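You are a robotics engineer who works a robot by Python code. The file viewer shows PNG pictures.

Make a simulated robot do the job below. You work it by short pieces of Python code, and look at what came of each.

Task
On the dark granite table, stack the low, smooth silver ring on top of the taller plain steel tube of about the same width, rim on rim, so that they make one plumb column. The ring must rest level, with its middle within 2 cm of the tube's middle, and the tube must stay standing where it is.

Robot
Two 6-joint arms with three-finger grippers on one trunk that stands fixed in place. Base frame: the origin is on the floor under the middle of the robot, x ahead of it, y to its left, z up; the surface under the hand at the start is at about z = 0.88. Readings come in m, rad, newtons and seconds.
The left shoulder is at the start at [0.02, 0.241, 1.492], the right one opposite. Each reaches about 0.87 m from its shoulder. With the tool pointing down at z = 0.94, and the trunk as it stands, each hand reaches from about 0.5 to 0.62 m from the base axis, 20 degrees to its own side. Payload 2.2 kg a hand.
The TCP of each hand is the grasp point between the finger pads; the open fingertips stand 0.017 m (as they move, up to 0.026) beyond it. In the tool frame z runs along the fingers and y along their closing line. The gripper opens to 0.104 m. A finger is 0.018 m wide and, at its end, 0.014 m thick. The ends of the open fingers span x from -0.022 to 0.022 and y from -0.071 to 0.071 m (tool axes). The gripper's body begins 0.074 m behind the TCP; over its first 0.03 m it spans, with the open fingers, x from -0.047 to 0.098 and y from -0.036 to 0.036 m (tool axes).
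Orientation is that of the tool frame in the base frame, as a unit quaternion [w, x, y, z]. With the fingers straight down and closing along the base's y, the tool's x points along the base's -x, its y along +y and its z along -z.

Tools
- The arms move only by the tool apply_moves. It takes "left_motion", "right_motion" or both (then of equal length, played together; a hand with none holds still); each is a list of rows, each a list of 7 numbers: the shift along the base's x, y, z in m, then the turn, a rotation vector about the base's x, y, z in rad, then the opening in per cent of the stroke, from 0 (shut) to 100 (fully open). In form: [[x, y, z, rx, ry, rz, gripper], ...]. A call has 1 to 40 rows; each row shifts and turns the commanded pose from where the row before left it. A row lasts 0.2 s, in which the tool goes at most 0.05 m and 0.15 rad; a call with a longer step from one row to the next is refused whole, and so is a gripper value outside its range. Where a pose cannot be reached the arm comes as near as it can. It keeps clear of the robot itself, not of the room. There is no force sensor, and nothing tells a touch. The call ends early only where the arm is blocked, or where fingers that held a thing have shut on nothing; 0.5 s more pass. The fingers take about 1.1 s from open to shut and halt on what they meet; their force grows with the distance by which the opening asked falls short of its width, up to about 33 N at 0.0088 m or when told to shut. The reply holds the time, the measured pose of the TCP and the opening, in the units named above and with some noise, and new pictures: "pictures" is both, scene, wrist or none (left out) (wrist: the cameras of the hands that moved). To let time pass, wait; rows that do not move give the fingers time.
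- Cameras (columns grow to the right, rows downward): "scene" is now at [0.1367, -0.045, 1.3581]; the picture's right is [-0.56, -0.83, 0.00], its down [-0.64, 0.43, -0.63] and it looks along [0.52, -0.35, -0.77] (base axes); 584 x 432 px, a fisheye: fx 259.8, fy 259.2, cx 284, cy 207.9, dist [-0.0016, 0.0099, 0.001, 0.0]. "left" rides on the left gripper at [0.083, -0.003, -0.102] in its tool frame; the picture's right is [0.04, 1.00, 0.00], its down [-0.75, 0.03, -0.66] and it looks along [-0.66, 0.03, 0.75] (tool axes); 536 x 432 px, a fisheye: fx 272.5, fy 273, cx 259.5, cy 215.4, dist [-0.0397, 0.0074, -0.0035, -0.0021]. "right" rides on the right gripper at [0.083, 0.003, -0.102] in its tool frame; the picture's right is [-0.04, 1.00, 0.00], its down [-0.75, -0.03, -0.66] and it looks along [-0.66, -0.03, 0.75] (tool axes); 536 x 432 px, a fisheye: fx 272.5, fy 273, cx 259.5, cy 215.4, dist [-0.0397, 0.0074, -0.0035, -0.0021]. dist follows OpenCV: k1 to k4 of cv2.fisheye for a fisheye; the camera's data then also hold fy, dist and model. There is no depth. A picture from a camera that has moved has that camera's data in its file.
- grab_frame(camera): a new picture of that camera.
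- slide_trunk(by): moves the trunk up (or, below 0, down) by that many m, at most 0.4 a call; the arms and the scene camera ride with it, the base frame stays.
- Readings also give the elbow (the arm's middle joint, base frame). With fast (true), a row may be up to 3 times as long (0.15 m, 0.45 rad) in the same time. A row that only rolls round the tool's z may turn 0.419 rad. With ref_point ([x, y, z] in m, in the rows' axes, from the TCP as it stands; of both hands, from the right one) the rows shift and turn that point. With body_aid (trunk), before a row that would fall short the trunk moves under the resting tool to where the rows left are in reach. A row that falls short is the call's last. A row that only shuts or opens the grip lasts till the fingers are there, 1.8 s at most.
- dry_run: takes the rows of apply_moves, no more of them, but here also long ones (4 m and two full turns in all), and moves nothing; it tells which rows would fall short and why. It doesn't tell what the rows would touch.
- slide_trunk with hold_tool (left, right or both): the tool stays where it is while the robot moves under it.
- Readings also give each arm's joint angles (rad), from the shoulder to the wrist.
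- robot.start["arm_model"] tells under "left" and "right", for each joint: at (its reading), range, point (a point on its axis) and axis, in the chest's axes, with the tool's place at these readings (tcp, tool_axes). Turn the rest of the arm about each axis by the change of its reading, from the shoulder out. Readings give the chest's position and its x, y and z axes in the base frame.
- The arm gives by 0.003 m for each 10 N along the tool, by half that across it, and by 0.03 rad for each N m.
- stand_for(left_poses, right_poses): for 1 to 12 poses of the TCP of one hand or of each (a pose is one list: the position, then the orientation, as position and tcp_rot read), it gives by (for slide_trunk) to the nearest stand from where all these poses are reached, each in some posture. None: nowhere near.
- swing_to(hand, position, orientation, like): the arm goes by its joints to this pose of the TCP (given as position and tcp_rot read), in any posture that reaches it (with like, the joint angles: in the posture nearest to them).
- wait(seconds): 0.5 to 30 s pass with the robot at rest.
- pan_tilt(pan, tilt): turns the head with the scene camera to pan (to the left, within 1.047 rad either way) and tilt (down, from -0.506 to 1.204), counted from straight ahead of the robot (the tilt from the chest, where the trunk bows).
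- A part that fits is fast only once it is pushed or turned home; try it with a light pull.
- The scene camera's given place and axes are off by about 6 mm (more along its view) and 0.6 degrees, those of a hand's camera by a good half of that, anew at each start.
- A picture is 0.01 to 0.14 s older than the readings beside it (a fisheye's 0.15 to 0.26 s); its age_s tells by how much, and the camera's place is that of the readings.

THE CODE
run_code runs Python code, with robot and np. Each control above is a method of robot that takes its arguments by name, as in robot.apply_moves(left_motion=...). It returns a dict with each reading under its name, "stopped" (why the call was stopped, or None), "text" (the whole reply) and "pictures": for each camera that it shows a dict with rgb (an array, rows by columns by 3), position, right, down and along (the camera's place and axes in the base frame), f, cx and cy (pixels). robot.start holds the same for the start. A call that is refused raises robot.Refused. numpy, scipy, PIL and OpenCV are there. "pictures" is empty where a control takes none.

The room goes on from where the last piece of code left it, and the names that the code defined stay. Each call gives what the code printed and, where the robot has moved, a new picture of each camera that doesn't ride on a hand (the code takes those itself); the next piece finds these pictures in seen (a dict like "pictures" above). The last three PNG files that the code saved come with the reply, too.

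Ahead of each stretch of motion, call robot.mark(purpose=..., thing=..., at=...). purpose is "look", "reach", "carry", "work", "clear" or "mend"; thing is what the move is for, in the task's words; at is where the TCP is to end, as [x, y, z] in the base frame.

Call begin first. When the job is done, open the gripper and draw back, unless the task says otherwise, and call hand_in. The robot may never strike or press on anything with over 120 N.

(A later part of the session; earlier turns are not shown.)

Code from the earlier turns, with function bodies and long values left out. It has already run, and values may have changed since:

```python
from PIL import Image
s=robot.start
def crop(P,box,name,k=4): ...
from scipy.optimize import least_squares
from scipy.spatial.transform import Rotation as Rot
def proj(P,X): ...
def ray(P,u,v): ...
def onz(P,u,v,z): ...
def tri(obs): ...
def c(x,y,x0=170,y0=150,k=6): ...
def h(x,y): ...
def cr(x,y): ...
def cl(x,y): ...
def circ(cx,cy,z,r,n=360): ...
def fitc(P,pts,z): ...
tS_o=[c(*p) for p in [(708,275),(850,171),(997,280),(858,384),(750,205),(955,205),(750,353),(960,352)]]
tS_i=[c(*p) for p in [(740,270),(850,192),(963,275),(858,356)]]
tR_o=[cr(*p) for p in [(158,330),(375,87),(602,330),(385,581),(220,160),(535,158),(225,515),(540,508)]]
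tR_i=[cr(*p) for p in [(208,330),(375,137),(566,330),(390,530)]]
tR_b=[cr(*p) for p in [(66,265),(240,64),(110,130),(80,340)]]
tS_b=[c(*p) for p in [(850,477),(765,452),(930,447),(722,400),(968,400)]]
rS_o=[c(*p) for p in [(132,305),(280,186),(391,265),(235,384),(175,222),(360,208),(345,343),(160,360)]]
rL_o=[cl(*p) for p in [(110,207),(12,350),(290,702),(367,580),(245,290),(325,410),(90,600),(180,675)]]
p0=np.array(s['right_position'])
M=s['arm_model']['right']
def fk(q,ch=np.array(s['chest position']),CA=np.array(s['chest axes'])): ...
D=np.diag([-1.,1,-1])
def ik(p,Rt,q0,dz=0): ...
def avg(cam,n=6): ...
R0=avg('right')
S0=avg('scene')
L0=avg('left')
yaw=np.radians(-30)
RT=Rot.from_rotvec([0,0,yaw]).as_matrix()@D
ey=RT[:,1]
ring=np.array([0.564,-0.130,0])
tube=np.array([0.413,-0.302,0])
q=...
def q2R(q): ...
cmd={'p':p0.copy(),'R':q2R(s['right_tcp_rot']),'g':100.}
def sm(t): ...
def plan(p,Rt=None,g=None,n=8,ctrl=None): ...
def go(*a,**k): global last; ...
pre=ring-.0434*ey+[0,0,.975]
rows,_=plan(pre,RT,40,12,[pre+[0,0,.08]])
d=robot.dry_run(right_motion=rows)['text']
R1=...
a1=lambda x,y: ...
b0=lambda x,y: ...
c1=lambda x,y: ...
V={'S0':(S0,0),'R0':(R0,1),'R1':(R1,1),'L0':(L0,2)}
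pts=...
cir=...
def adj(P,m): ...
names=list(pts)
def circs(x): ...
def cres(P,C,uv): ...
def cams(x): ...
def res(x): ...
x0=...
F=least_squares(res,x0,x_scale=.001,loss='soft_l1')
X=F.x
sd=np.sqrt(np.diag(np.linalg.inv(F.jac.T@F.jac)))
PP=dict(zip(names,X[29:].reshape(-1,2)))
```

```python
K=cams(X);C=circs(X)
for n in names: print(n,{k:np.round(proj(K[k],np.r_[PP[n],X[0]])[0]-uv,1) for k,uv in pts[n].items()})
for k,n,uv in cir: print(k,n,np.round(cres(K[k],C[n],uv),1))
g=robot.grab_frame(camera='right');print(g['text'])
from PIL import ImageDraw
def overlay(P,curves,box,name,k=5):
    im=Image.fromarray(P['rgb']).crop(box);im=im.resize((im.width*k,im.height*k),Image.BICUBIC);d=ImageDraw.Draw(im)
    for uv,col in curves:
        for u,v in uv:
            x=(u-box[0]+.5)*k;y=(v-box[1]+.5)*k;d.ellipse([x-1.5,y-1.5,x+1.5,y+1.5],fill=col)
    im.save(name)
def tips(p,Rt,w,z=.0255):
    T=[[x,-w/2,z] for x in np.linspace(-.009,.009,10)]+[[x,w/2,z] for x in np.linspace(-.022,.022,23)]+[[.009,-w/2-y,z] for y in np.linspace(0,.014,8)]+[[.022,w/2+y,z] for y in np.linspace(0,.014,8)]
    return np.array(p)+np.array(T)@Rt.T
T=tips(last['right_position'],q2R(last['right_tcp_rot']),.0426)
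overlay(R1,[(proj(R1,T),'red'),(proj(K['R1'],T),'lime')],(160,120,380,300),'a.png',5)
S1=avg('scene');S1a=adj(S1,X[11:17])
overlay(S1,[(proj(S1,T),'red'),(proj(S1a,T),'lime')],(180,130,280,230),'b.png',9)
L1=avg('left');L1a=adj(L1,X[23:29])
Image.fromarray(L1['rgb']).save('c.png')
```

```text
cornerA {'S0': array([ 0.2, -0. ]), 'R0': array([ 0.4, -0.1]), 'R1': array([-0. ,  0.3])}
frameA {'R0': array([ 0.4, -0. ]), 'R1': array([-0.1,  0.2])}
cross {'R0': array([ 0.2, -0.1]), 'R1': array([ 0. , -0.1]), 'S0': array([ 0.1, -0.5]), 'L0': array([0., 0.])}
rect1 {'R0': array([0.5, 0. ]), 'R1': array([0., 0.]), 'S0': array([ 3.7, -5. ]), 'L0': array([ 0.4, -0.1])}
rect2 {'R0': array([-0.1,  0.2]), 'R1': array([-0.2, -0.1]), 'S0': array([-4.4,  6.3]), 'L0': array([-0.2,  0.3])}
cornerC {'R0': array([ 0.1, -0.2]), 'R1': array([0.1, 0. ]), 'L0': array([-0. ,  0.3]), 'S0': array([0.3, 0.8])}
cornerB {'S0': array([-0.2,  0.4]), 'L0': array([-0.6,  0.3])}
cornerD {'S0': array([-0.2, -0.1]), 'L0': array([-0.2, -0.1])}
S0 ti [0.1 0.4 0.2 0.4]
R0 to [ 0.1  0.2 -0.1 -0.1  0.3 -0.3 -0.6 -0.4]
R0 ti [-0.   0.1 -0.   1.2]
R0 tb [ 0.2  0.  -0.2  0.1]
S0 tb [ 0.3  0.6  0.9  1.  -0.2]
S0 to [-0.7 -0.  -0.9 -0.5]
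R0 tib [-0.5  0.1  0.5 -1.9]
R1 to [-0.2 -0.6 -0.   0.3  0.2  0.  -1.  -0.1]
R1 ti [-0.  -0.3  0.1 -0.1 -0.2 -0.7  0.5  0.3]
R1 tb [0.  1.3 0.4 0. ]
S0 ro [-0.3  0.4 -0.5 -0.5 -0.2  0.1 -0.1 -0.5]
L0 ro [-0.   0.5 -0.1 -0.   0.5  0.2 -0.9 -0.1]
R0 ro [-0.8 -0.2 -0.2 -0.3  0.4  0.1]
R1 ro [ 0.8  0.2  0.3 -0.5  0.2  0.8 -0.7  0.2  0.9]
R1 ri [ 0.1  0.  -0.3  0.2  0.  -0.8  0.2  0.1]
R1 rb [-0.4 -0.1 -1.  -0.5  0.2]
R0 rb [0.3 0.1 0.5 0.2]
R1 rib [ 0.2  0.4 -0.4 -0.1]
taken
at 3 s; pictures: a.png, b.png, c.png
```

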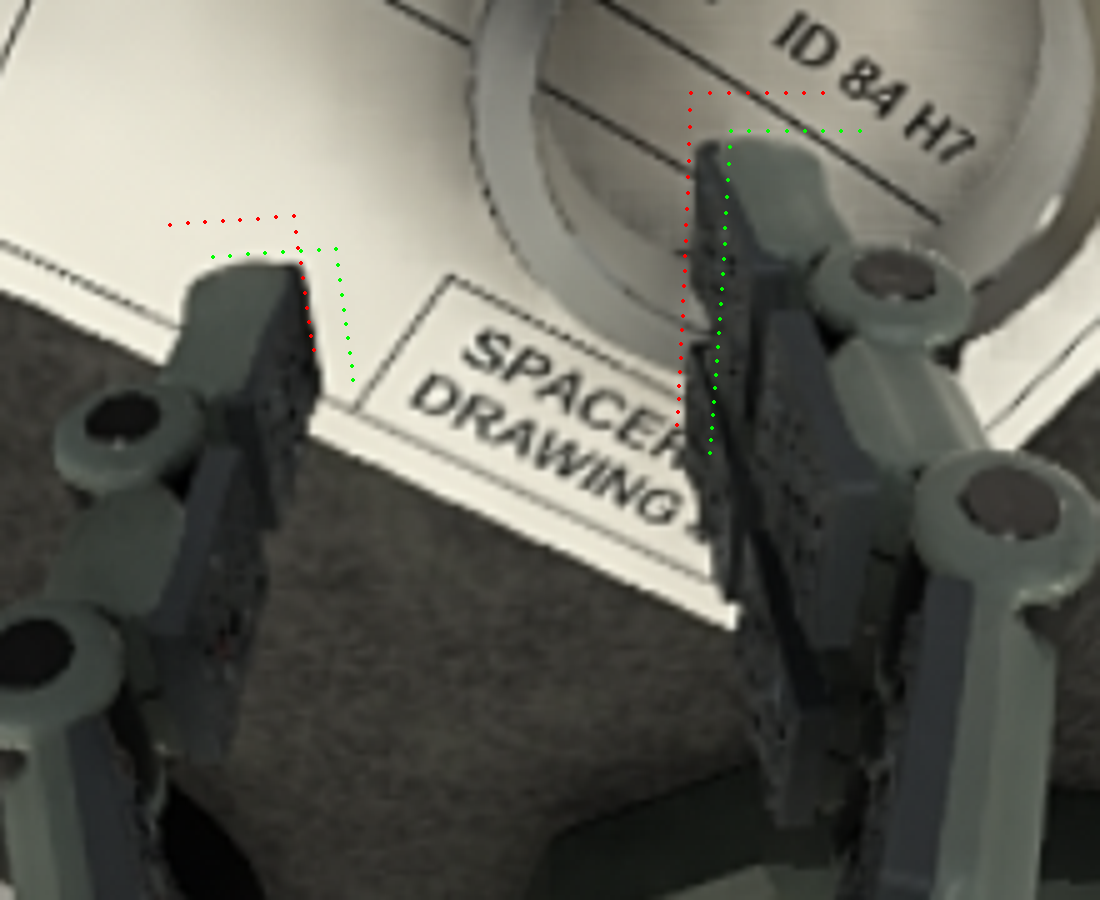

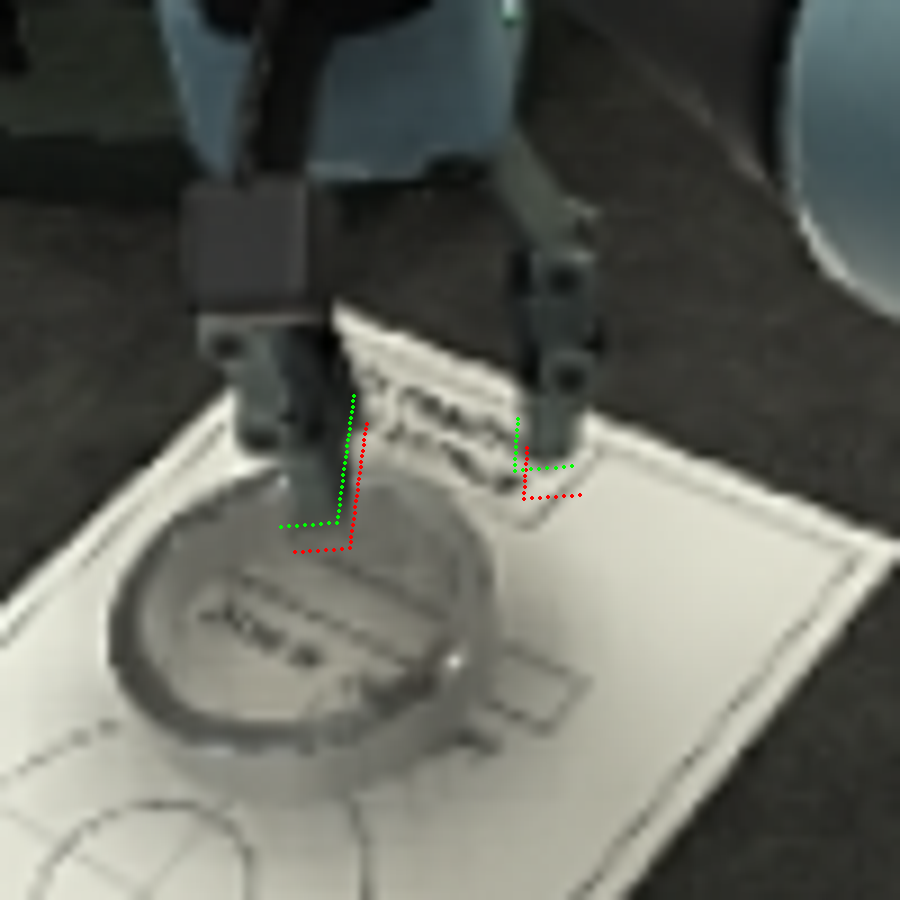

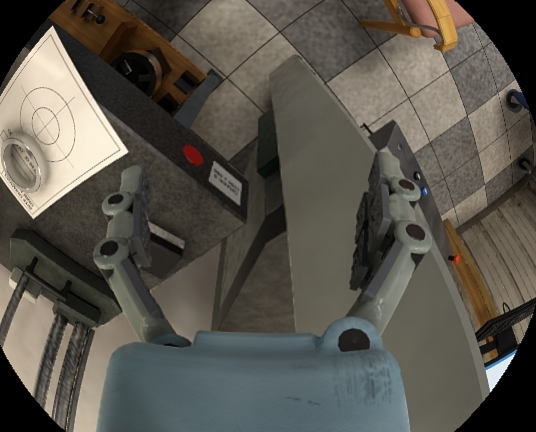

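```python
pts['rect1']['S0'],pts['rect2']['S0']=c(453,329),c(430,366)
f1=lambda x,y:c(x,y,160,120,5);f2=lambda x,y:c(x,y,180,130,9)
p1=np.array(last['right_position']);RR1=q2R(last['right_tcp_rot'])
print('cam in tool',RR1.T@(R1['position']-p1),q2R(s['right_tcp_rot']).T@(R0['position']-p0))
A0=np.c_[R0['right'],R0['down'],R0['along']];Rs=q2R(s['right_tcp_rot']);CT=Rs.T@A0;ct=Rs.T@(R0['position']-p0)
def toolpose(P):
    Rt=Rot.from_matrix(np.c_[P['right'],P['down'],P['along']]@CT.T).as_matrix();return P['position']-Rt@ct,Rt
p1,RR1=toolpose(R1);print(p1,Rot.from_matrix(RR1@RT.T).as_rotvec(),cmd['p'])
VK=list(V)
def cams(x):
    m=x[11:29].reshape(3,6);e=x[47:].reshape(-1,6)
    return {k:adj(P,m[i]+e[VK.index(k)]) for k,(P,i) in V.items()}
def res2(x):
    r=list(res(x));K=cams(x)
    r+=list((x[47:].reshape(-1,6)/np.array([.0008]*3+[.003]*3)).ravel())
    tz,tx=x[45:47];r+=[(tz-.025)/.0008,(tx+.0005)/.0005]
    t1=p1+RR1@[.009+tx,-.0213,tz];t2=p1+RR1@[.022+tx,.0213,tz]
    r+=list((proj(K['R1'],t1)[0]-f1(303,260))/1.)+list((proj(K['R1'],t2)[0]-f1(696,140))/1.)
    r+=list((proj(K['S0'],t1)[0]-f2(522,467))/.8)+list((proj(K['S0'],t2)[0]-f2(340,522))/1.)
    return np.array(r)
F=least_squares(res2,np.r_[X,.025,0,np.zeros(24)],x_scale=.001,loss='soft_l1');X2=F.x
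sd=np.sqrt(np.diag(np.linalg.inv(F.jac.T@F.jac)))
print(X2[:11]);print(sd[:11]);print(X2[11:29].reshape(3,6));print(X2[45:47]);print(X2[47:].reshape(-1,6));print(np.std(F.fun),np.abs(F.fun).max())
PP=dict(zip(names,X2[29:45].reshape(-1,2)))
print(np.linalg.norm(PP['cornerA']-PP['cornerB']),np.linalg.norm(PP['cornerA']-PP['cornerD']),np.linalg.norm(PP['cornerC']-PP['cornerB']))
```

```text
cam in tool [ 0.0814  0.0039 -0.1024] [ 0.0821  0.0026 -0.1039]
[ 0.5432 -0.1684  0.9751] [-0.0014 -0.0027  0.0003] [ 0.5423 -0.1676  0.975 ]
[ 0.8792  0.4131 -0.2969  0.0582  0.0496  0.04    0.5662 -0.1276  0.0216
  0.0516  0.0424]
[0.0017 0.0011 0.0009 0.0006 0.0002 0.0002 0.0011 0.0007 0.0005 0.0003
 0.0003]
[[-0.0044  0.0016  0.0131 -0.009  -0.0012  0.0065]
 [ 0.0003 -0.0034 -0.001  -0.0022  0.0013  0.    ]
 [ 0.0021  0.0026  0.0008 -0.0029  0.001   0.0002]]
[ 0.0248 -0.0005]
[[-0.0001  0.0001  0.0002 -0.0011 -0.0002  0.0009]
 [-0.0002  0.0003  0.0005 -0.0036  0.0003 -0.0005]
 [ 0.0002 -0.0006 -0.0007  0.0013  0.0004  0.0005]
 [ 0.0002  0.0002  0.0001 -0.0015  0.0006  0.0001]]
0.7350363571354688 3.270133789393669
0.20917414540570176 0.29637246163703346 0.29600055240271156
at 3 s; pictures: none, as the robot has not moved
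```

```python
ring=np.array([0.5659,-0.1277,0]);tube=np.array([0.4131,-0.2969,0])
gp=ring-.044*ey+[0,0,.9085]
robot.mark(purpose='reach',thing='low silver ring',at=[float(x) for x in gp])
go(gp,n=7,ctrl=[gp+[0,0,.035]])
R2=avg('right');p2,RR2=toolpose(R2);print(p2,gp)
R2a=adj(R2,X2[17:23]);C=circs(X2)
overlay(R2,[(proj(R2a,circ(*C[k],60)),col) for k,col in [('ro','red'),('ri','red'),('rb','lime'),('rib','lime')]]+[(proj(R2a,np.r_[PP[n],X2[0]]),'blue') for n in PP],(150,20,470,290),'a.png',4)
L2=avg('left');crop(L2,(0,100,90,230),'b.png',7)
```

```text
None
time_s: 5.1
left_position: [0.5011, 0.2417, 1.0606]
left_tcp_rot: [-0.001, 0.0, 1.0, 0.0]
left_gripper_width: 0.1037
left_joint angles: [0.436, 0.0, 0.0, 1.484, 0.0, -1.922, 0.0]
left_elbow: [0.1929, 0.2448, 1.1959]
right_position: [0.5434, -0.1653, 0.909]
right_tcp_rot: [0.0, 0.258, 0.966, -0.001]
right_gripper_width: 0.0426
right_joint angles: [0.648, -0.122, 0.0, 0.637, -0.105, -1.288, 0.628]
right_elbow: [0.2491, -0.2012, 1.2382]
right joints allow a turn about the tool's z of: [2.269, -3.491]
trunk travel left (down, up): [-0.684, 0.058]
chest position: [0.0007, -0.0002, 1.4918]
chest axes: [[1.0, 0.0, -0.0012], [0.0, 1.0, 0.0], [0.0012, 0.0, 1.0]]
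head pan, tilt: [-0.597, 0.887]
[ 0.5451 -0.1659  0.9061] [ 0.5439 -0.1658  0.9085]
at 5 s; pictures: scene, a.png, b.png
```

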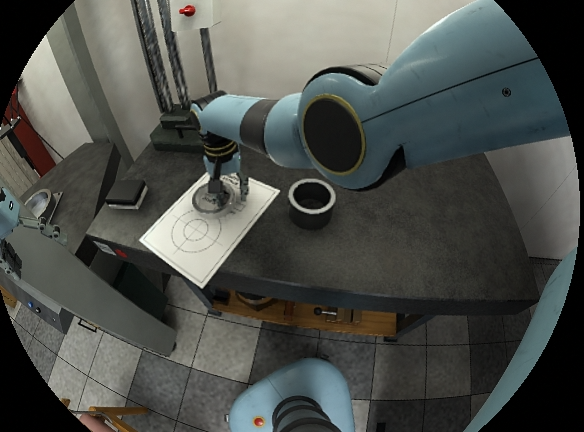

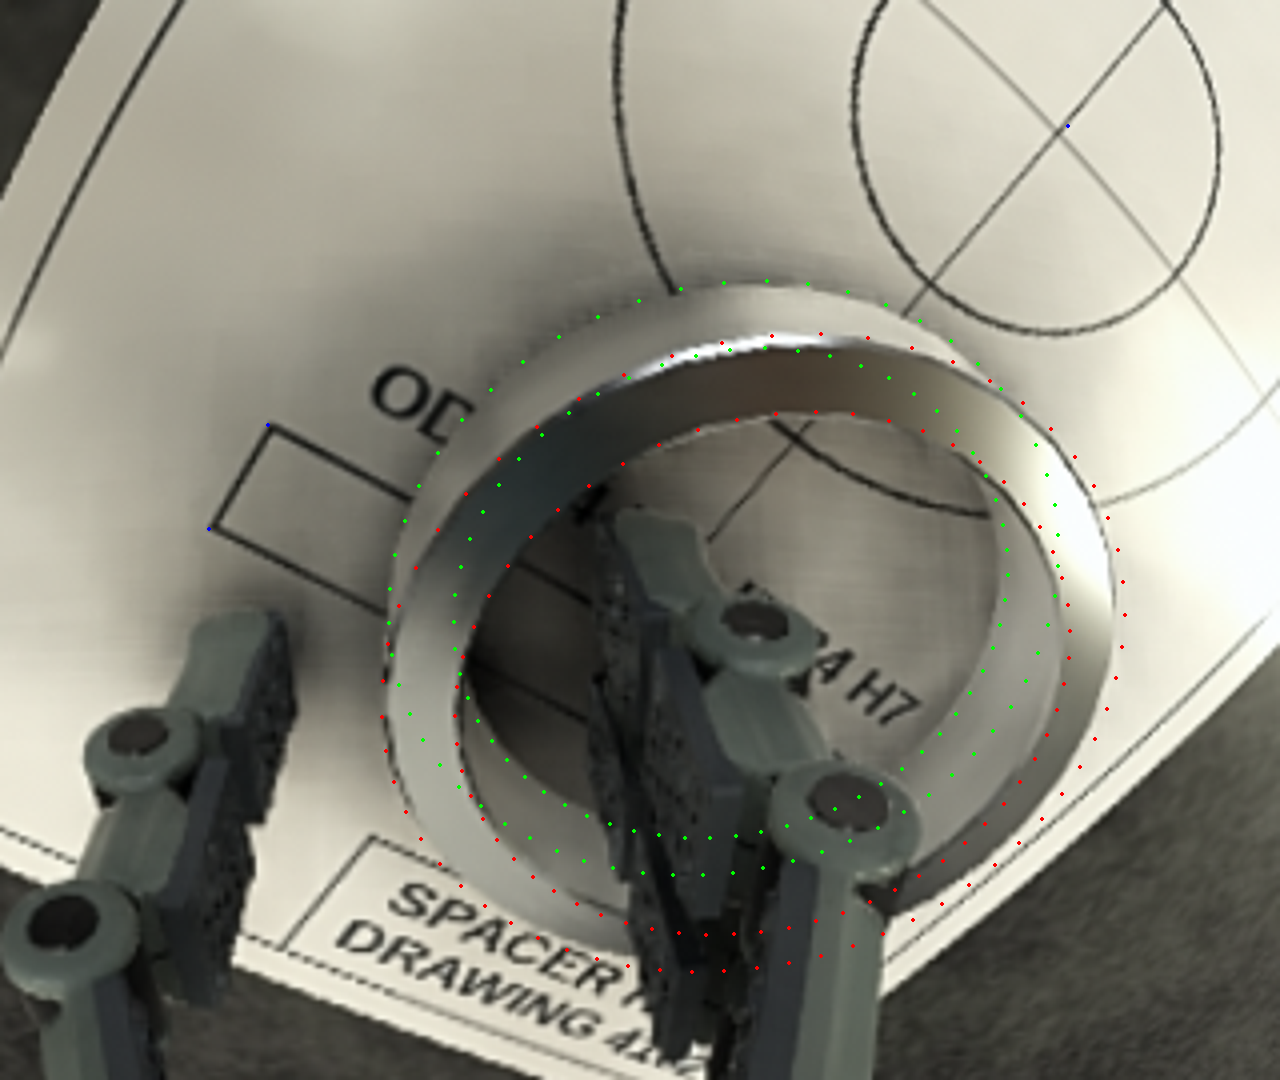

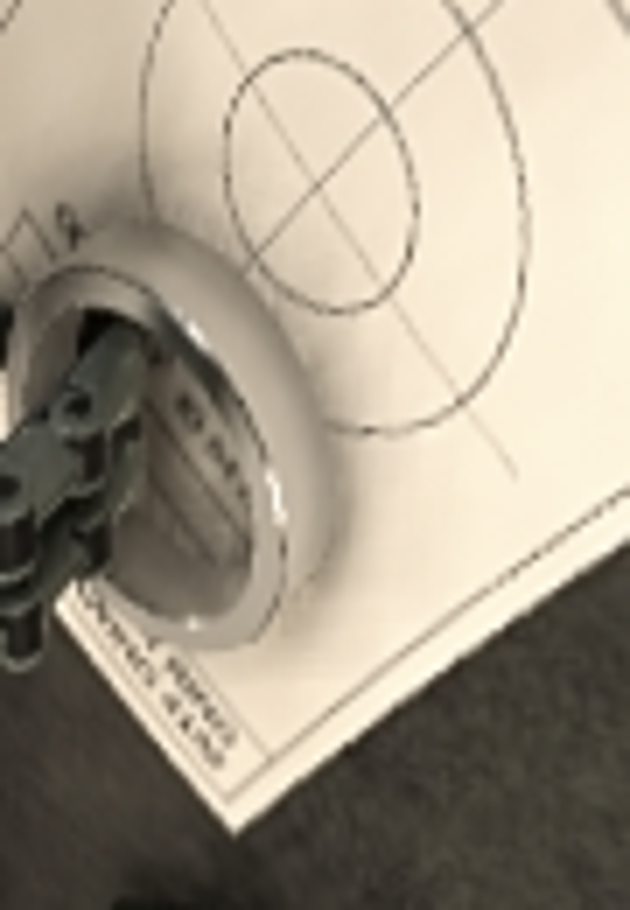

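```python
ct=np.array([.083,.003,-.102])
last=robot.apply_moves(right_motion=[[0,0,0,0,0,0,0]]);cmd['g']=0;print(last['text'])
R3=avg('right');p3,RR3=toolpose(R3);print(p3,toolpose(R2)[0])
R3a=adj(R3,X2[17:23])
overlay(R3,[(proj(R3a,circ(*C[k],60)),col) for k,col in [('ro','red'),('ri','red'),('rb','lime')]]+[(proj(R3a,np.r_[PP[n],X2[0]]),'blue') for n in PP],(150,20,470,290),'a.png',4)
```

```text
time_s: 5.8
left_position: [0.5012, 0.2417, 1.0606]
left_tcp_rot: [-0.001, 0.0, 1.0, 0.0]
left_gripper_width: 0.1037
left_joint angles: [0.436, 0.0, 0.0, 1.484, 0.0, -1.922, 0.0]
left_elbow: [0.1929, 0.2448, 1.1959]
right_position: [0.5445, -0.166, 0.9085]
right_tcp_rot: [0.001, 0.259, 0.966, -0.002]
right_gripper_width: 0.0148
right_joint angles: [0.649, -0.122, 0.0, 0.634, -0.105, -1.288, 0.628]
right_elbow: [0.2489, -0.1979, 1.2373]
right joints allow a turn about the tool's z of: [2.269, -3.491]
trunk travel left (down, up): [-0.684, 0.058]
chest position: [0.0008, -0.0002, 1.4917]
chest axes: [[1.0, 0.0, -0.0013], [0.0, 1.0, 0.0], [0.0013, 0.0, 1.0]]
head pan, tilt: [-0.597, 0.887]
[ 0.5466 -0.1659  0.9071] [ 0.5456 -0.1667  0.908 ]
at 6 s; pictures: scene, a.png
```

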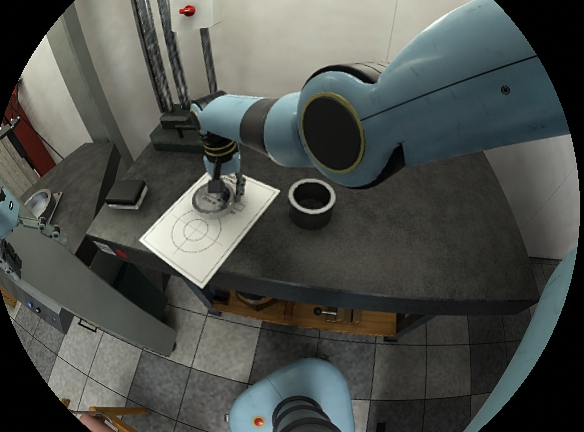

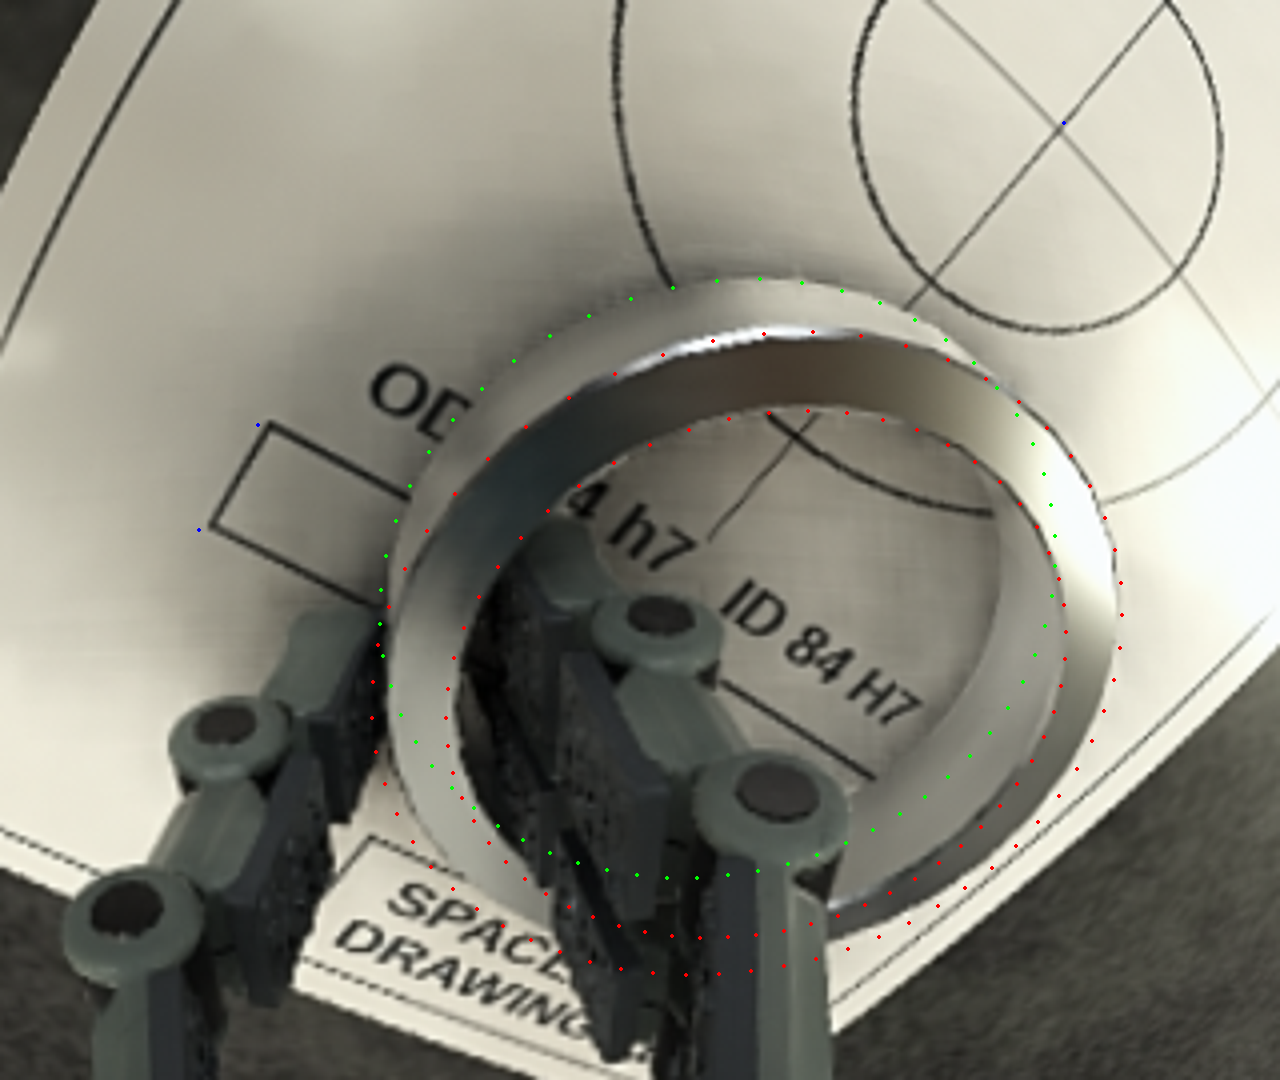

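```python
pl=tube-.044*ey+[0,0,.9085+.0582]
robot.mark(purpose='carry',thing='low silver ring',at=[float(x) for x in pl])
up=gp+[-.008,-.009,.085]
go(up,n=7,ctrl=[gp+[0,0,.05]])
R4=avg('right');p4,RR4=toolpose(R4);print(p4,Rot.from_matrix(RR4@RT.T).as_rotvec())
overlay(R4,[(proj(R3a,circ(*C[k],60)),col) for k,col in [('ro','red'),('ri','red'),('rb','lime')]],(150,20,470,290),'a.png',4)
L4=avg('left');crop(L4,(0,100,110,290),'b.png',5)
```

```text
None
time_s: 7.5
left_position: [0.5017, 0.2412, 1.0615]
left_tcp_rot: [-0.001, 0.0, 1.0, 0.0]
left_gripper_width: 0.1037
left_joint angles: [0.436, 0.0, 0.0, 1.484, 0.0, -1.922, 0.0]
left_elbow: [0.1929, 0.2448, 1.1959]
right_position: [0.5367, -0.1753, 0.9952]
right_tcp_rot: [0.0, 0.259, 0.966, -0.004]
right_gripper_width: 0.0147
right_joint angles: [0.532, -0.131, 0.0, 1.112, -0.122, -1.648, 0.581]
right_elbow: [0.2207, -0.1938, 1.2109]
right joints allow a turn about the tool's z of: [2.269, -3.491]
trunk travel left (down, up): [-0.684, 0.058]
chest position: [0.0011, -0.0002, 1.4917]
chest axes: [[1.0, 0.0, -0.0015], [0.0, 1.0, 0.0], [0.0015, 0.0, 1.0]]
head pan, tilt: [-0.597, 0.887]
[ 0.5367 -0.1753  0.995 ] [-0.0054  0.0023  0.0015]
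at 8 s; pictures: scene, a.png, b.png
```

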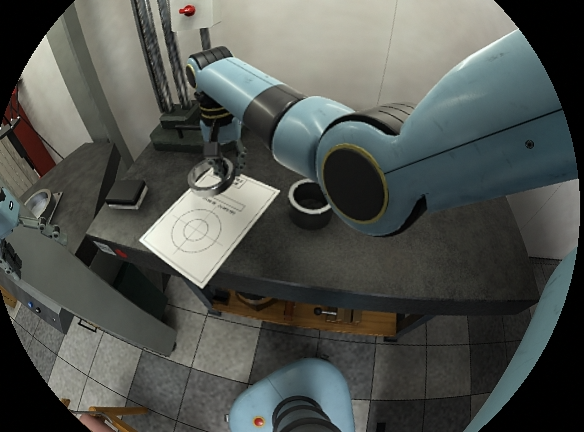

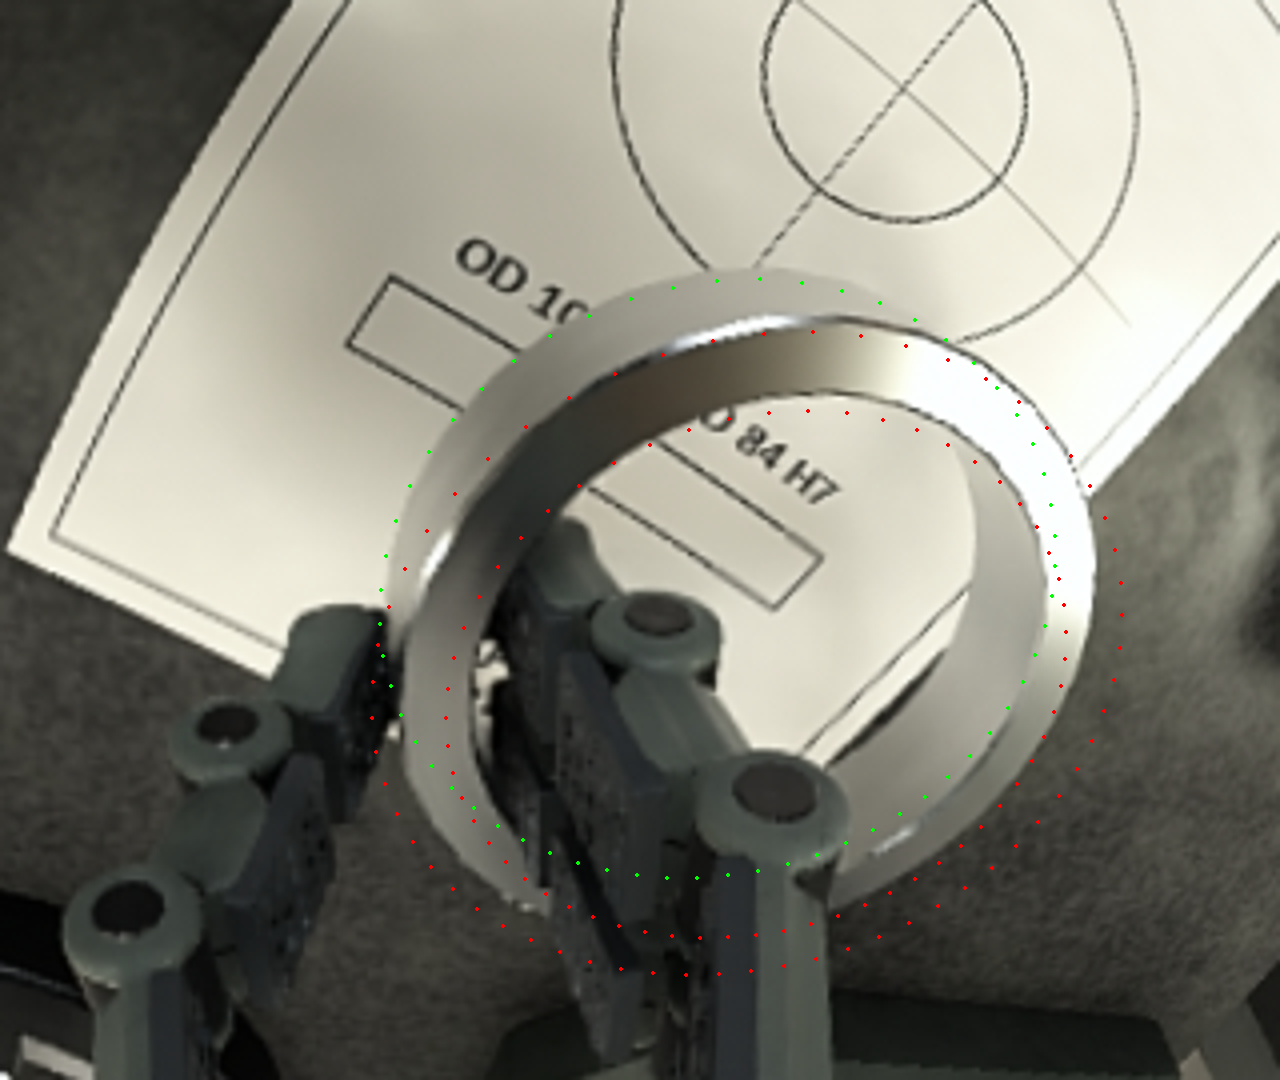

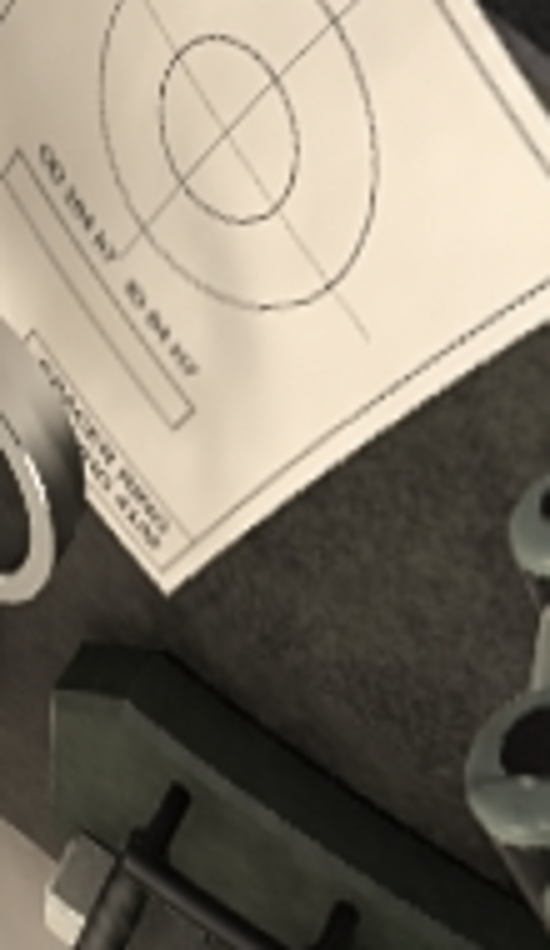

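```python
a4=lambda x,y:c(x,y,150,20,4)
# hand camera in the tool frame
TC=dict(R4);TC['position']=np.array([0.0821,0.0026,-0.1039]);TC['right'],TC['down'],TC['along']=CT.T
TC=adj(TC,X2[17:23]+X2[47:].reshape(-1,6)[2]);print(TC['position'])
def c3(cen,Rm,r,dz,n=720):
    t=np.linspace(0,2*np.pi,n);return cen+np.c_[r*np.cos(t),r*np.sin(t),np.full(n,dz)]@Rm.T
def dcurve(uv,pts):
    out=[]
    for p in np.array(pts):
        i=np.argmin(((uv[:-1]-p)**2).sum(1));d=uv[i+1]-uv[i];d/=np.linalg.norm(d);e=p-uv[i];out.append(e[0]*d[1]-e[1]*d[0])
    return out
def ringcurves(x,dim,n=720):
    Rm=Rot.from_rotvec([x[3],x[4],0]).as_matrix();ro,ri,hh=dim
    return {'ro':c3(x[:3],Rm,ro,-hh,n),'ri':c3(x[:3],Rm,ri,-hh,n),'rb':c3(x[:3],Rm,ro,0,n),'rib':c3(x[:3],Rm,ri,0,n)}
def fitring(obs,dim=(.0516,.0424,.0216),x0=[0,.044,.029,0,0]):
    def f(x):
        Cv=ringcurves(x,dim);return np.concatenate([dcurve(proj(TC,Cv[k]),v) for k,v in obs.items()])
    F=least_squares(f,x0,x_scale=[.001]*3+[.02]*2);return F.x,np.std(F.fun)
o3={'ro':[a4(*p) for p in [(810,328),(1050,430),(1118,590),(1020,835),(880,925),(390,720),(450,870),(412,570),(585,388)]],
'ri':[a4(*p) for p in [(815,405),(1000,478),(1064,630),(975,825),(860,898),(457,700),(490,570),(640,447)]],
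'rb':[a4(*p) for p in [(770,279),(672,287),(905,308),(410,497),(468,410)]],
'rib':[a4(*p) for p in [(1000,560),(993,513),(960,700),(877,778)]]}
o4={'ro':[a4(*p) for p in [(830,317),(1030,400),(1096,560),(1030,765),(880,885),(403,740),(460,873),(425,575),(560,402)]],
'ri':[a4(*p) for p in [(825,393),(990,455),(1047,590),(990,755),(880,852),(470,700),(500,570),(650,440)]],
'rb':[a4(*p) for p in [(760,268),(587,316),(520,349),(460,408),(388,570)]],
'rib':[a4(*p) for p in [(976,540),(968,475),(950,645),(880,722)]]}
x3,e3=fitring(o3);x4,e4=fitring(o4);print(x3,e3,np.degrees(x3[3:]));print(x4,e4,np.degrees(x4[3:]))
R4b=avg('right')
overlay(R4b,[(proj(TC,v),col) for v,col in zip(ringcurves(x4,(.0516,.0424,.0216),60).values(),['red','red','lime','lime'])],(150,20,470,290),'a.png',4)
S4=avg('scene');Sa=cams(X2)['S0']
overlay(S4,[(proj(Sa,p4+v@RR4.T),col) for v,col in zip(ringcurves(x4,(.0516,.0424,.0216),40).values(),['red','red','lime'])],(165,120,265,220),'b.png',9)
La=cams(X2)['L0']
overlay(L4,[(proj(La,p4+v@RR4.T),col) for v,col in zip(ringcurves(x4,(.0516,.0424,.0216),60).values(),['red','red','lime'])],(0,150,50,240),'c.png',9)
```

```text
[ 0.0863  0.0033 -0.1026]
[ 0.0016  0.0443  0.0288 -0.0034 -0.0054] 0.6228560298654676 [-0.1933 -0.3113]
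[0.0022 0.0434 0.033  0.1    0.0109] 0.8727425090229567 [5.7272 0.6226]
at 8 s; pictures: a.png, b.png, c.png
```

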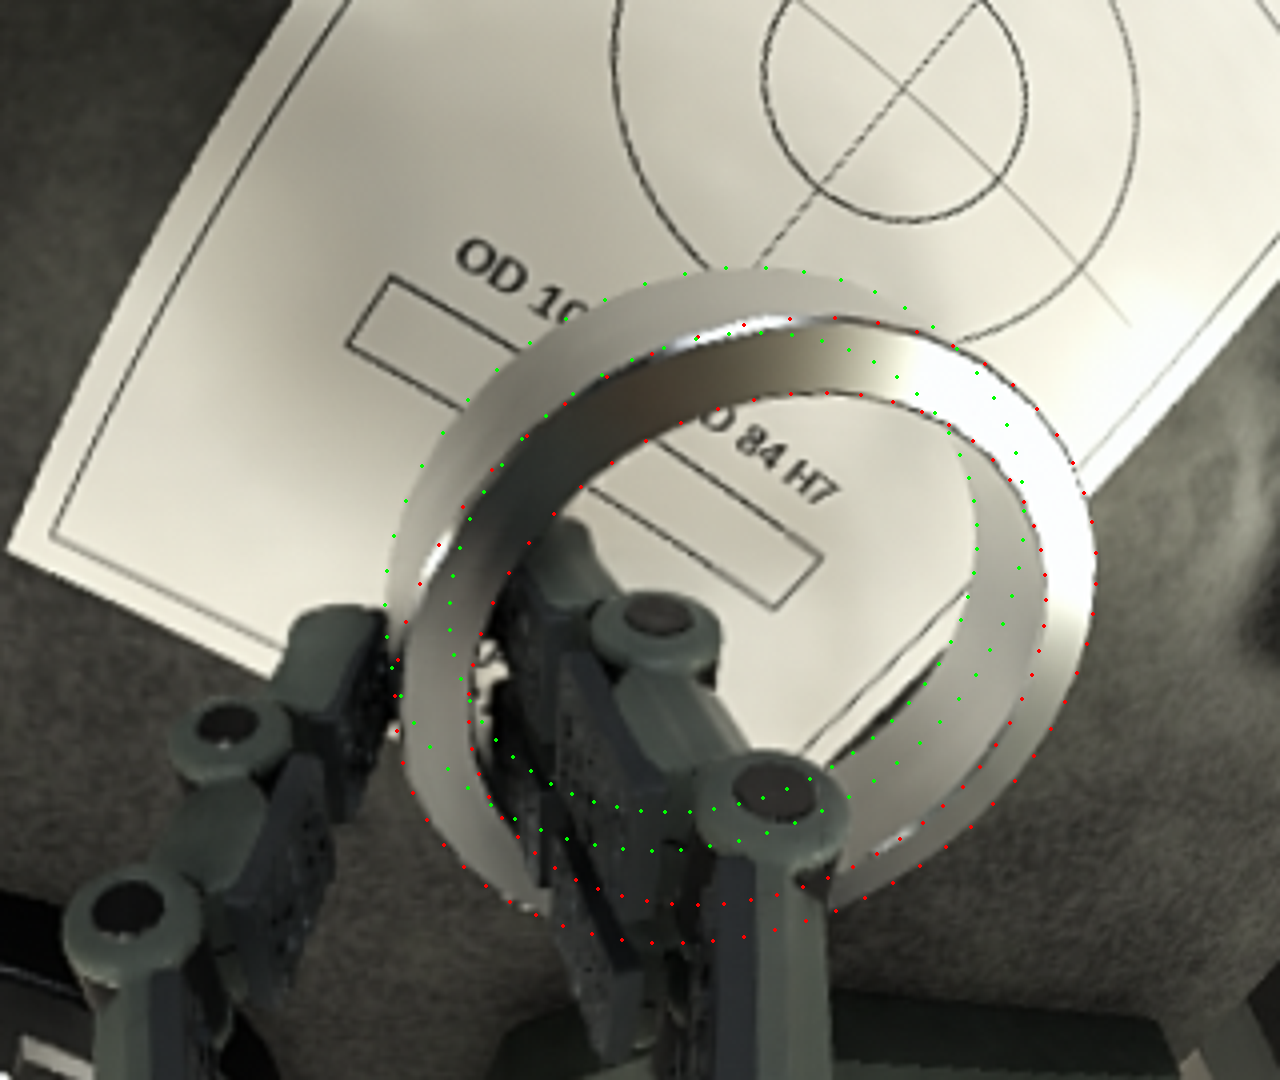

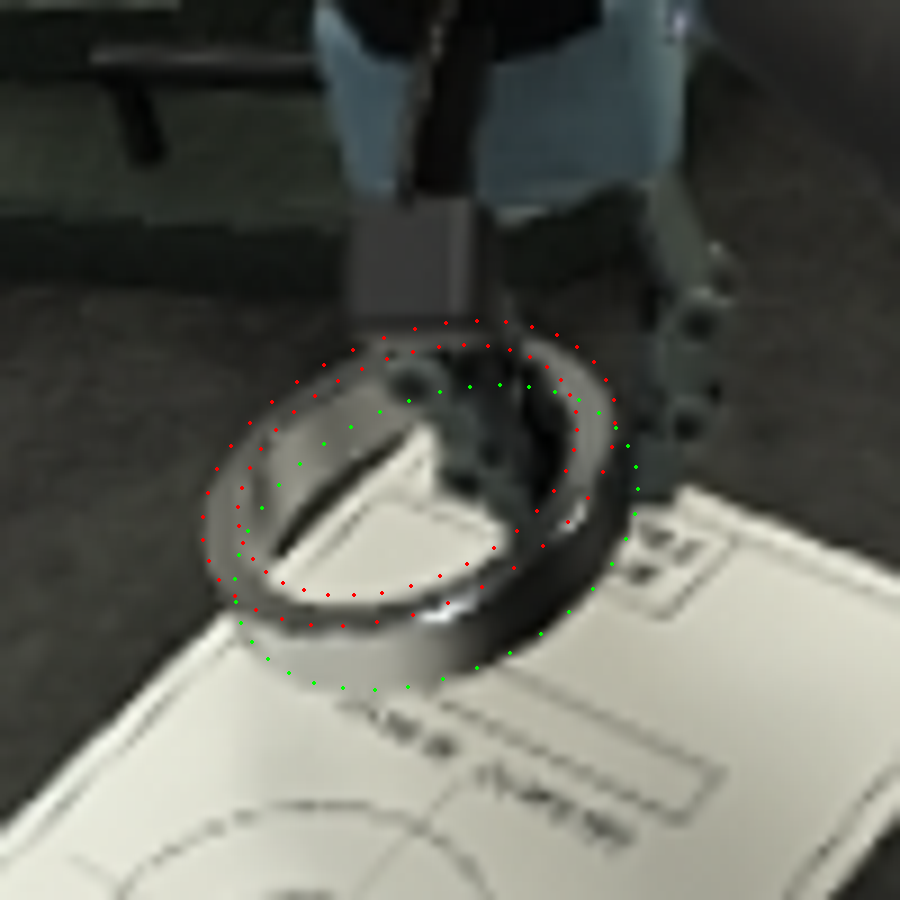

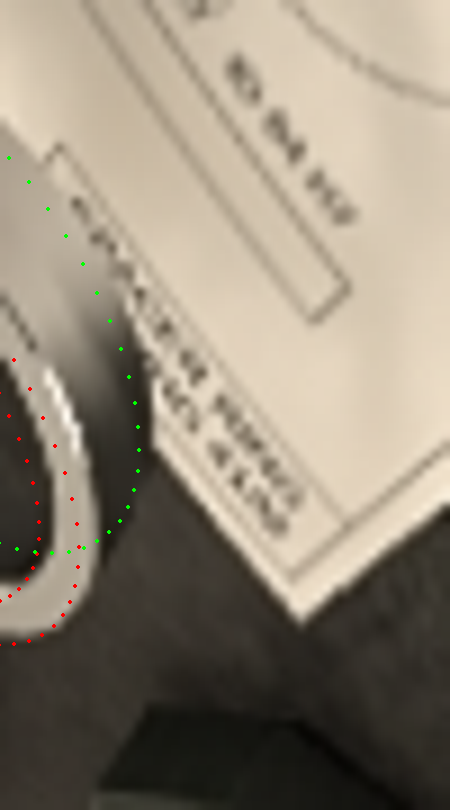

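```python
ztop=0.9378
RL=RT@Rot.from_rotvec([-(x4[3]+.004),-x4[4],0]).as_matrix()
pl=tube+[0,0,ztop]-RL@x4[:3]
hov=pl+[0,0,.017]
print(pl,np.round(ik(hov,RL,np.array(last['right_joint angles']))[0],2))
ctl=[cmd['p']+[-.02,-.02,.015],hov+[0,0,.03]]
rows,_=plan(hov,RL,0,16,ctl);d=robot.dry_run(right_motion=rows)['text'];print(d)
if 'every row is in reach' in d:
    robot.mark(purpose='carry',thing='low silver ring',at=[float(x) for x in pl])
    go(hov,RL,0,16,ctl)
    R5=avg('right');p5,RR5=toolpose(R5);print(p5,hov,Rot.from_matrix(RR5@RL.T).as_rotvec())
    dim=(.0516,.0424,.0216)
    tt=lambda W,p,Rm:(W-p)@Rm
    overlay(R5,[(proj(TC,v),col) for v,col in zip(ringcurves(x4,dim,60).values(),['red','red','lime'])]+[(proj(TC,tt(circ(*C[k],50),p5,RR5)),'cyan') for k in ('to','ti','tb')],(150,20,470,290),'a.png',4)
    S5=avg('scene')
    overlay(S5,[(proj(Sa,p5+v@RR5.T),col) for v,col in zip(ringcurves(x4,dim,40).values(),['red','red','lime'])],(262,140,362,240),'b.png',9)
```

```text
[ 0.3915 -0.3382  0.9661] [ 0.03  0.36 -0.    1.71  0.44 -1.67  0.58]
every row is in reach
None
time_s: 11.3
left_position: [0.5005, 0.2405, 1.0603]
left_tcp_rot: [-0.001, 0.0, 1.0, 0.0]
left_gripper_width: 0.1037
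left_joint angles: [0.435, 0.0, 0.0, 1.487, 0.0, -1.922, 0.0]
left_elbow: [0.1907, 0.2383, 1.1903]
right_position: [0.3927, -0.337, 0.9848]
right_tcp_rot: [0.018, 0.26, 0.964, 0.048]
right_gripper_width: 0.0147
right_joint angles: [0.033, 0.354, 0.0, 1.712, 0.438, -1.672, 0.585]
right_elbow: [0.0614, -0.3613, 1.1708]
right joints allow a turn about the tool's z of: [2.269, -3.491]
trunk travel left (down, up): [-0.684, 0.058]
chest position: [0.0009, -0.0005, 1.4917]
chest axes: [[1.0, 0.0, -0.0013], [0.0, 1.0, 0.0002], [0.0013, -0.0002, 1.0]]
head pan, tilt: [-0.597, 0.887]
[ 0.3944 -0.3382  0.9842] [ 0.3915 -0.3382  0.9831] [-0.0023 -0.001   0.0012]
at 11 s; pictures: scene, a.png, b.png
```

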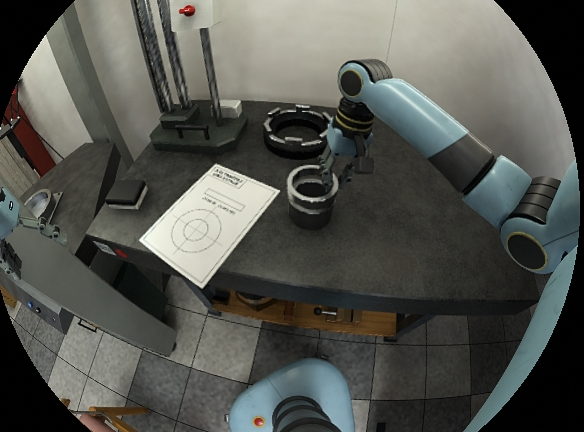

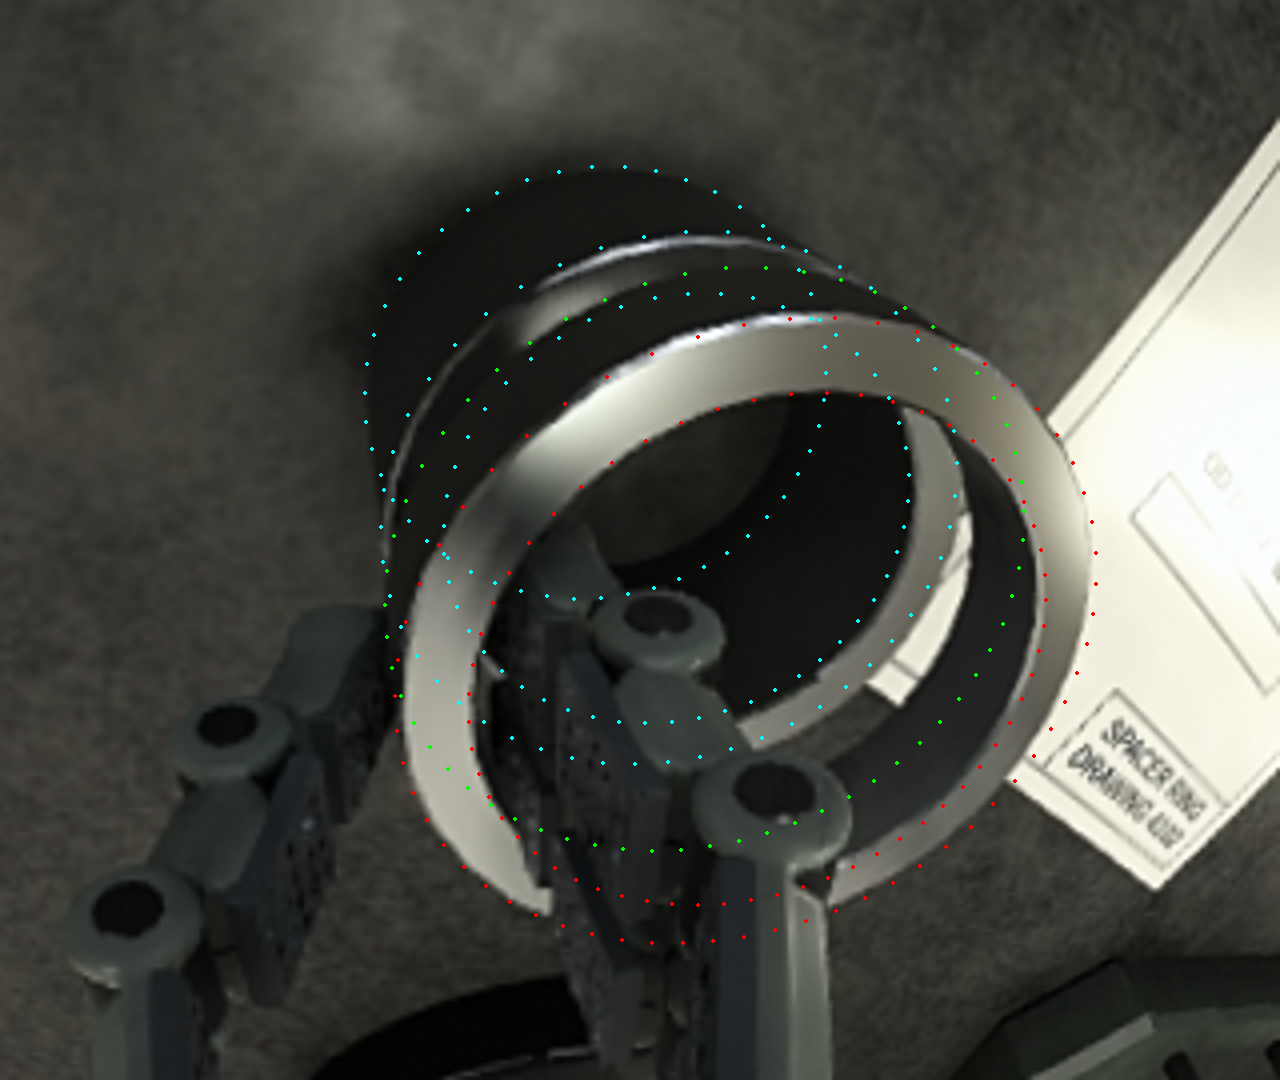

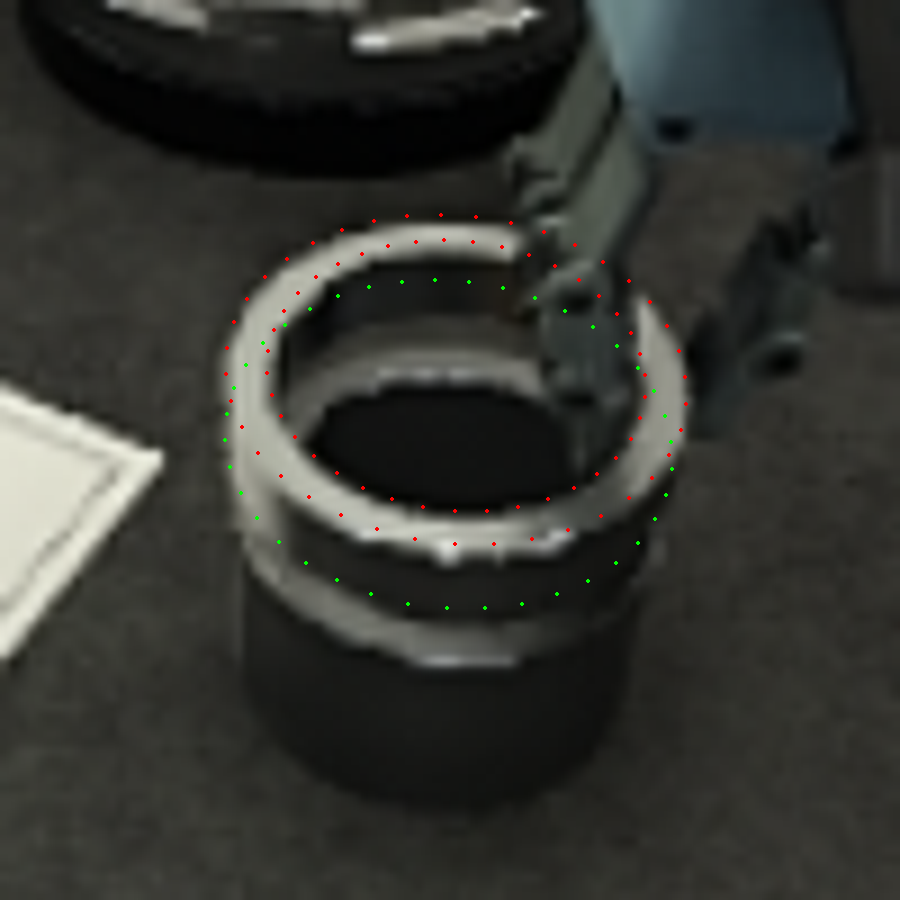

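```python
o5={'ro':[a4(*p) for p in [(830,312),(1030,402),(1092,560),(1030,755),(880,880),(404,700),(460,868),(422,575),(560,405),(1006,776)]],
'ri':[a4(*p) for p in [(825,390),(990,455),(1040,590),(990,745),(880,845),(474,700),(503,570),(650,437)]],
'rb':[a4(*p) for p in [(605,298),(530,343)]],
'rib':[a4(*p) for p in [(972,540),(970,515),(945,635),(905,703)]]}
x5,e5=fitring(o5);print(x5,e5,np.degrees(x5[3:]))
t5={'to':[a4(*p) for p in [(700,234),(600,249),(540,285),(450,358),(398,460),(800,252),(963,500),(935,595),(890,660),(865,683),(760,745),(950,440)]],
'ti':[a4(*p) for p in [(914,480),(902,410),(893,575),(820,670),(740,718)]],
'tb':[a4(*p) for p in [(610,167),(365,380),(715,191)]],'tib':[a4(*p) for p in [(788,410),(750,500),(640,562)]]}
zax=RR5.T@[0,0,-1.];print('tube axis',zax)
def ft(x):
    Rm=Rot.align_vectors([zax],[[0,0,1]])[0].as_matrix()
    Cv={'to':c3(x,Rm,.0496,0),'ti':c3(x,Rm,.04,0),'tb':c3(x,Rm,.0496,.0582),'tib':c3(x,Rm,.04,.0582)}
    return np.concatenate([dcurve(proj(TC,Cv[k]),v) for k,v in t5.items()])
Ft=least_squares(ft,[0,.04,.05],x_scale=.001);print(Ft.x,np.std(Ft.fun))
delta=RR5@(Ft.x-x5[:3]);print('delta',delta)
nr=RR5@Rot.from_rotvec([x5[3],x5[4],0]).apply([0,0,1]);print('ring normal',nr)
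```

```text
[0.002  0.0433 0.0341 0.1159 0.0011] 0.7200684546340772 [6.6416 0.0608]
tube axis [ 0.0128 -0.1023  0.9947]
[0.0048 0.0406 0.049 ] 0.807653972271219
delta [-0.0029  0.0003 -0.0152]
ring normal [ 0.0035 -0.0175 -0.9998]
at 11 s; pictures: none, as the robot has not moved
```

```python
pl=hov+[-.0024,.0003,-.0172]
robot.mark(purpose='carry',thing='low silver ring',at=[float(x) for x in pl])
go(pl,n=6,ctrl=[pl+[0,0,.01]])
R6=avg('right');p6,RR6=toolpose(R6);print(p6,pl,Rot.from_matrix(RR6@RL.T).as_rotvec())
overlay(R6,[(proj(TC,v),col) for v,col in zip(ringcurves(x5,dim,60).values(),['red','red'])]+[(proj(TC,tt(circ(*C[k],50),p6,RR6)),'cyan') for k in ('ti','tb')],(150,20,470,290),'a.png',4)
S6=avg('scene');crop(S6,(262,140,362,240),'b.png',9)
```

```text
None
time_s: 12.8
left_position: [0.5002, 0.2408, 1.0604]
left_tcp_rot: [0.0, 0.0, 1.0, 0.0]
left_gripper_width: 0.1037
left_joint angles: [0.435, 0.0, 0.0, 1.487, 0.0, -1.922, 0.0]
left_elbow: [0.1907, 0.2383, 1.1903]
right_position: [0.3904, -0.3374, 0.9678]
right_tcp_rot: [0.019, 0.26, 0.964, 0.051]
right_gripper_width: 0.0147
right_joint angles: [0.024, 0.346, 0.0, 1.672, 0.435, -1.623, 0.567]
right_elbow: [0.0561, -0.3604, 1.1719]
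right joints allow a turn about the tool's z of: [2.443, -3.491]
trunk travel left (down, up): [-0.684, 0.058]
chest position: [0.0005, -0.0002, 1.4918]
chest axes: [[1.0, 0.0, -0.001], [0.0, 1.0, 0.0], [0.001, 0.0, 1.0]]
head pan, tilt: [-0.597, 0.887]
[ 0.3916 -0.3379  0.9704] [ 0.3891 -0.3379  0.9659] [ 0.0041 -0.0039  0.0013]
at 13 s; pictures: scene, a.png, b.png
```

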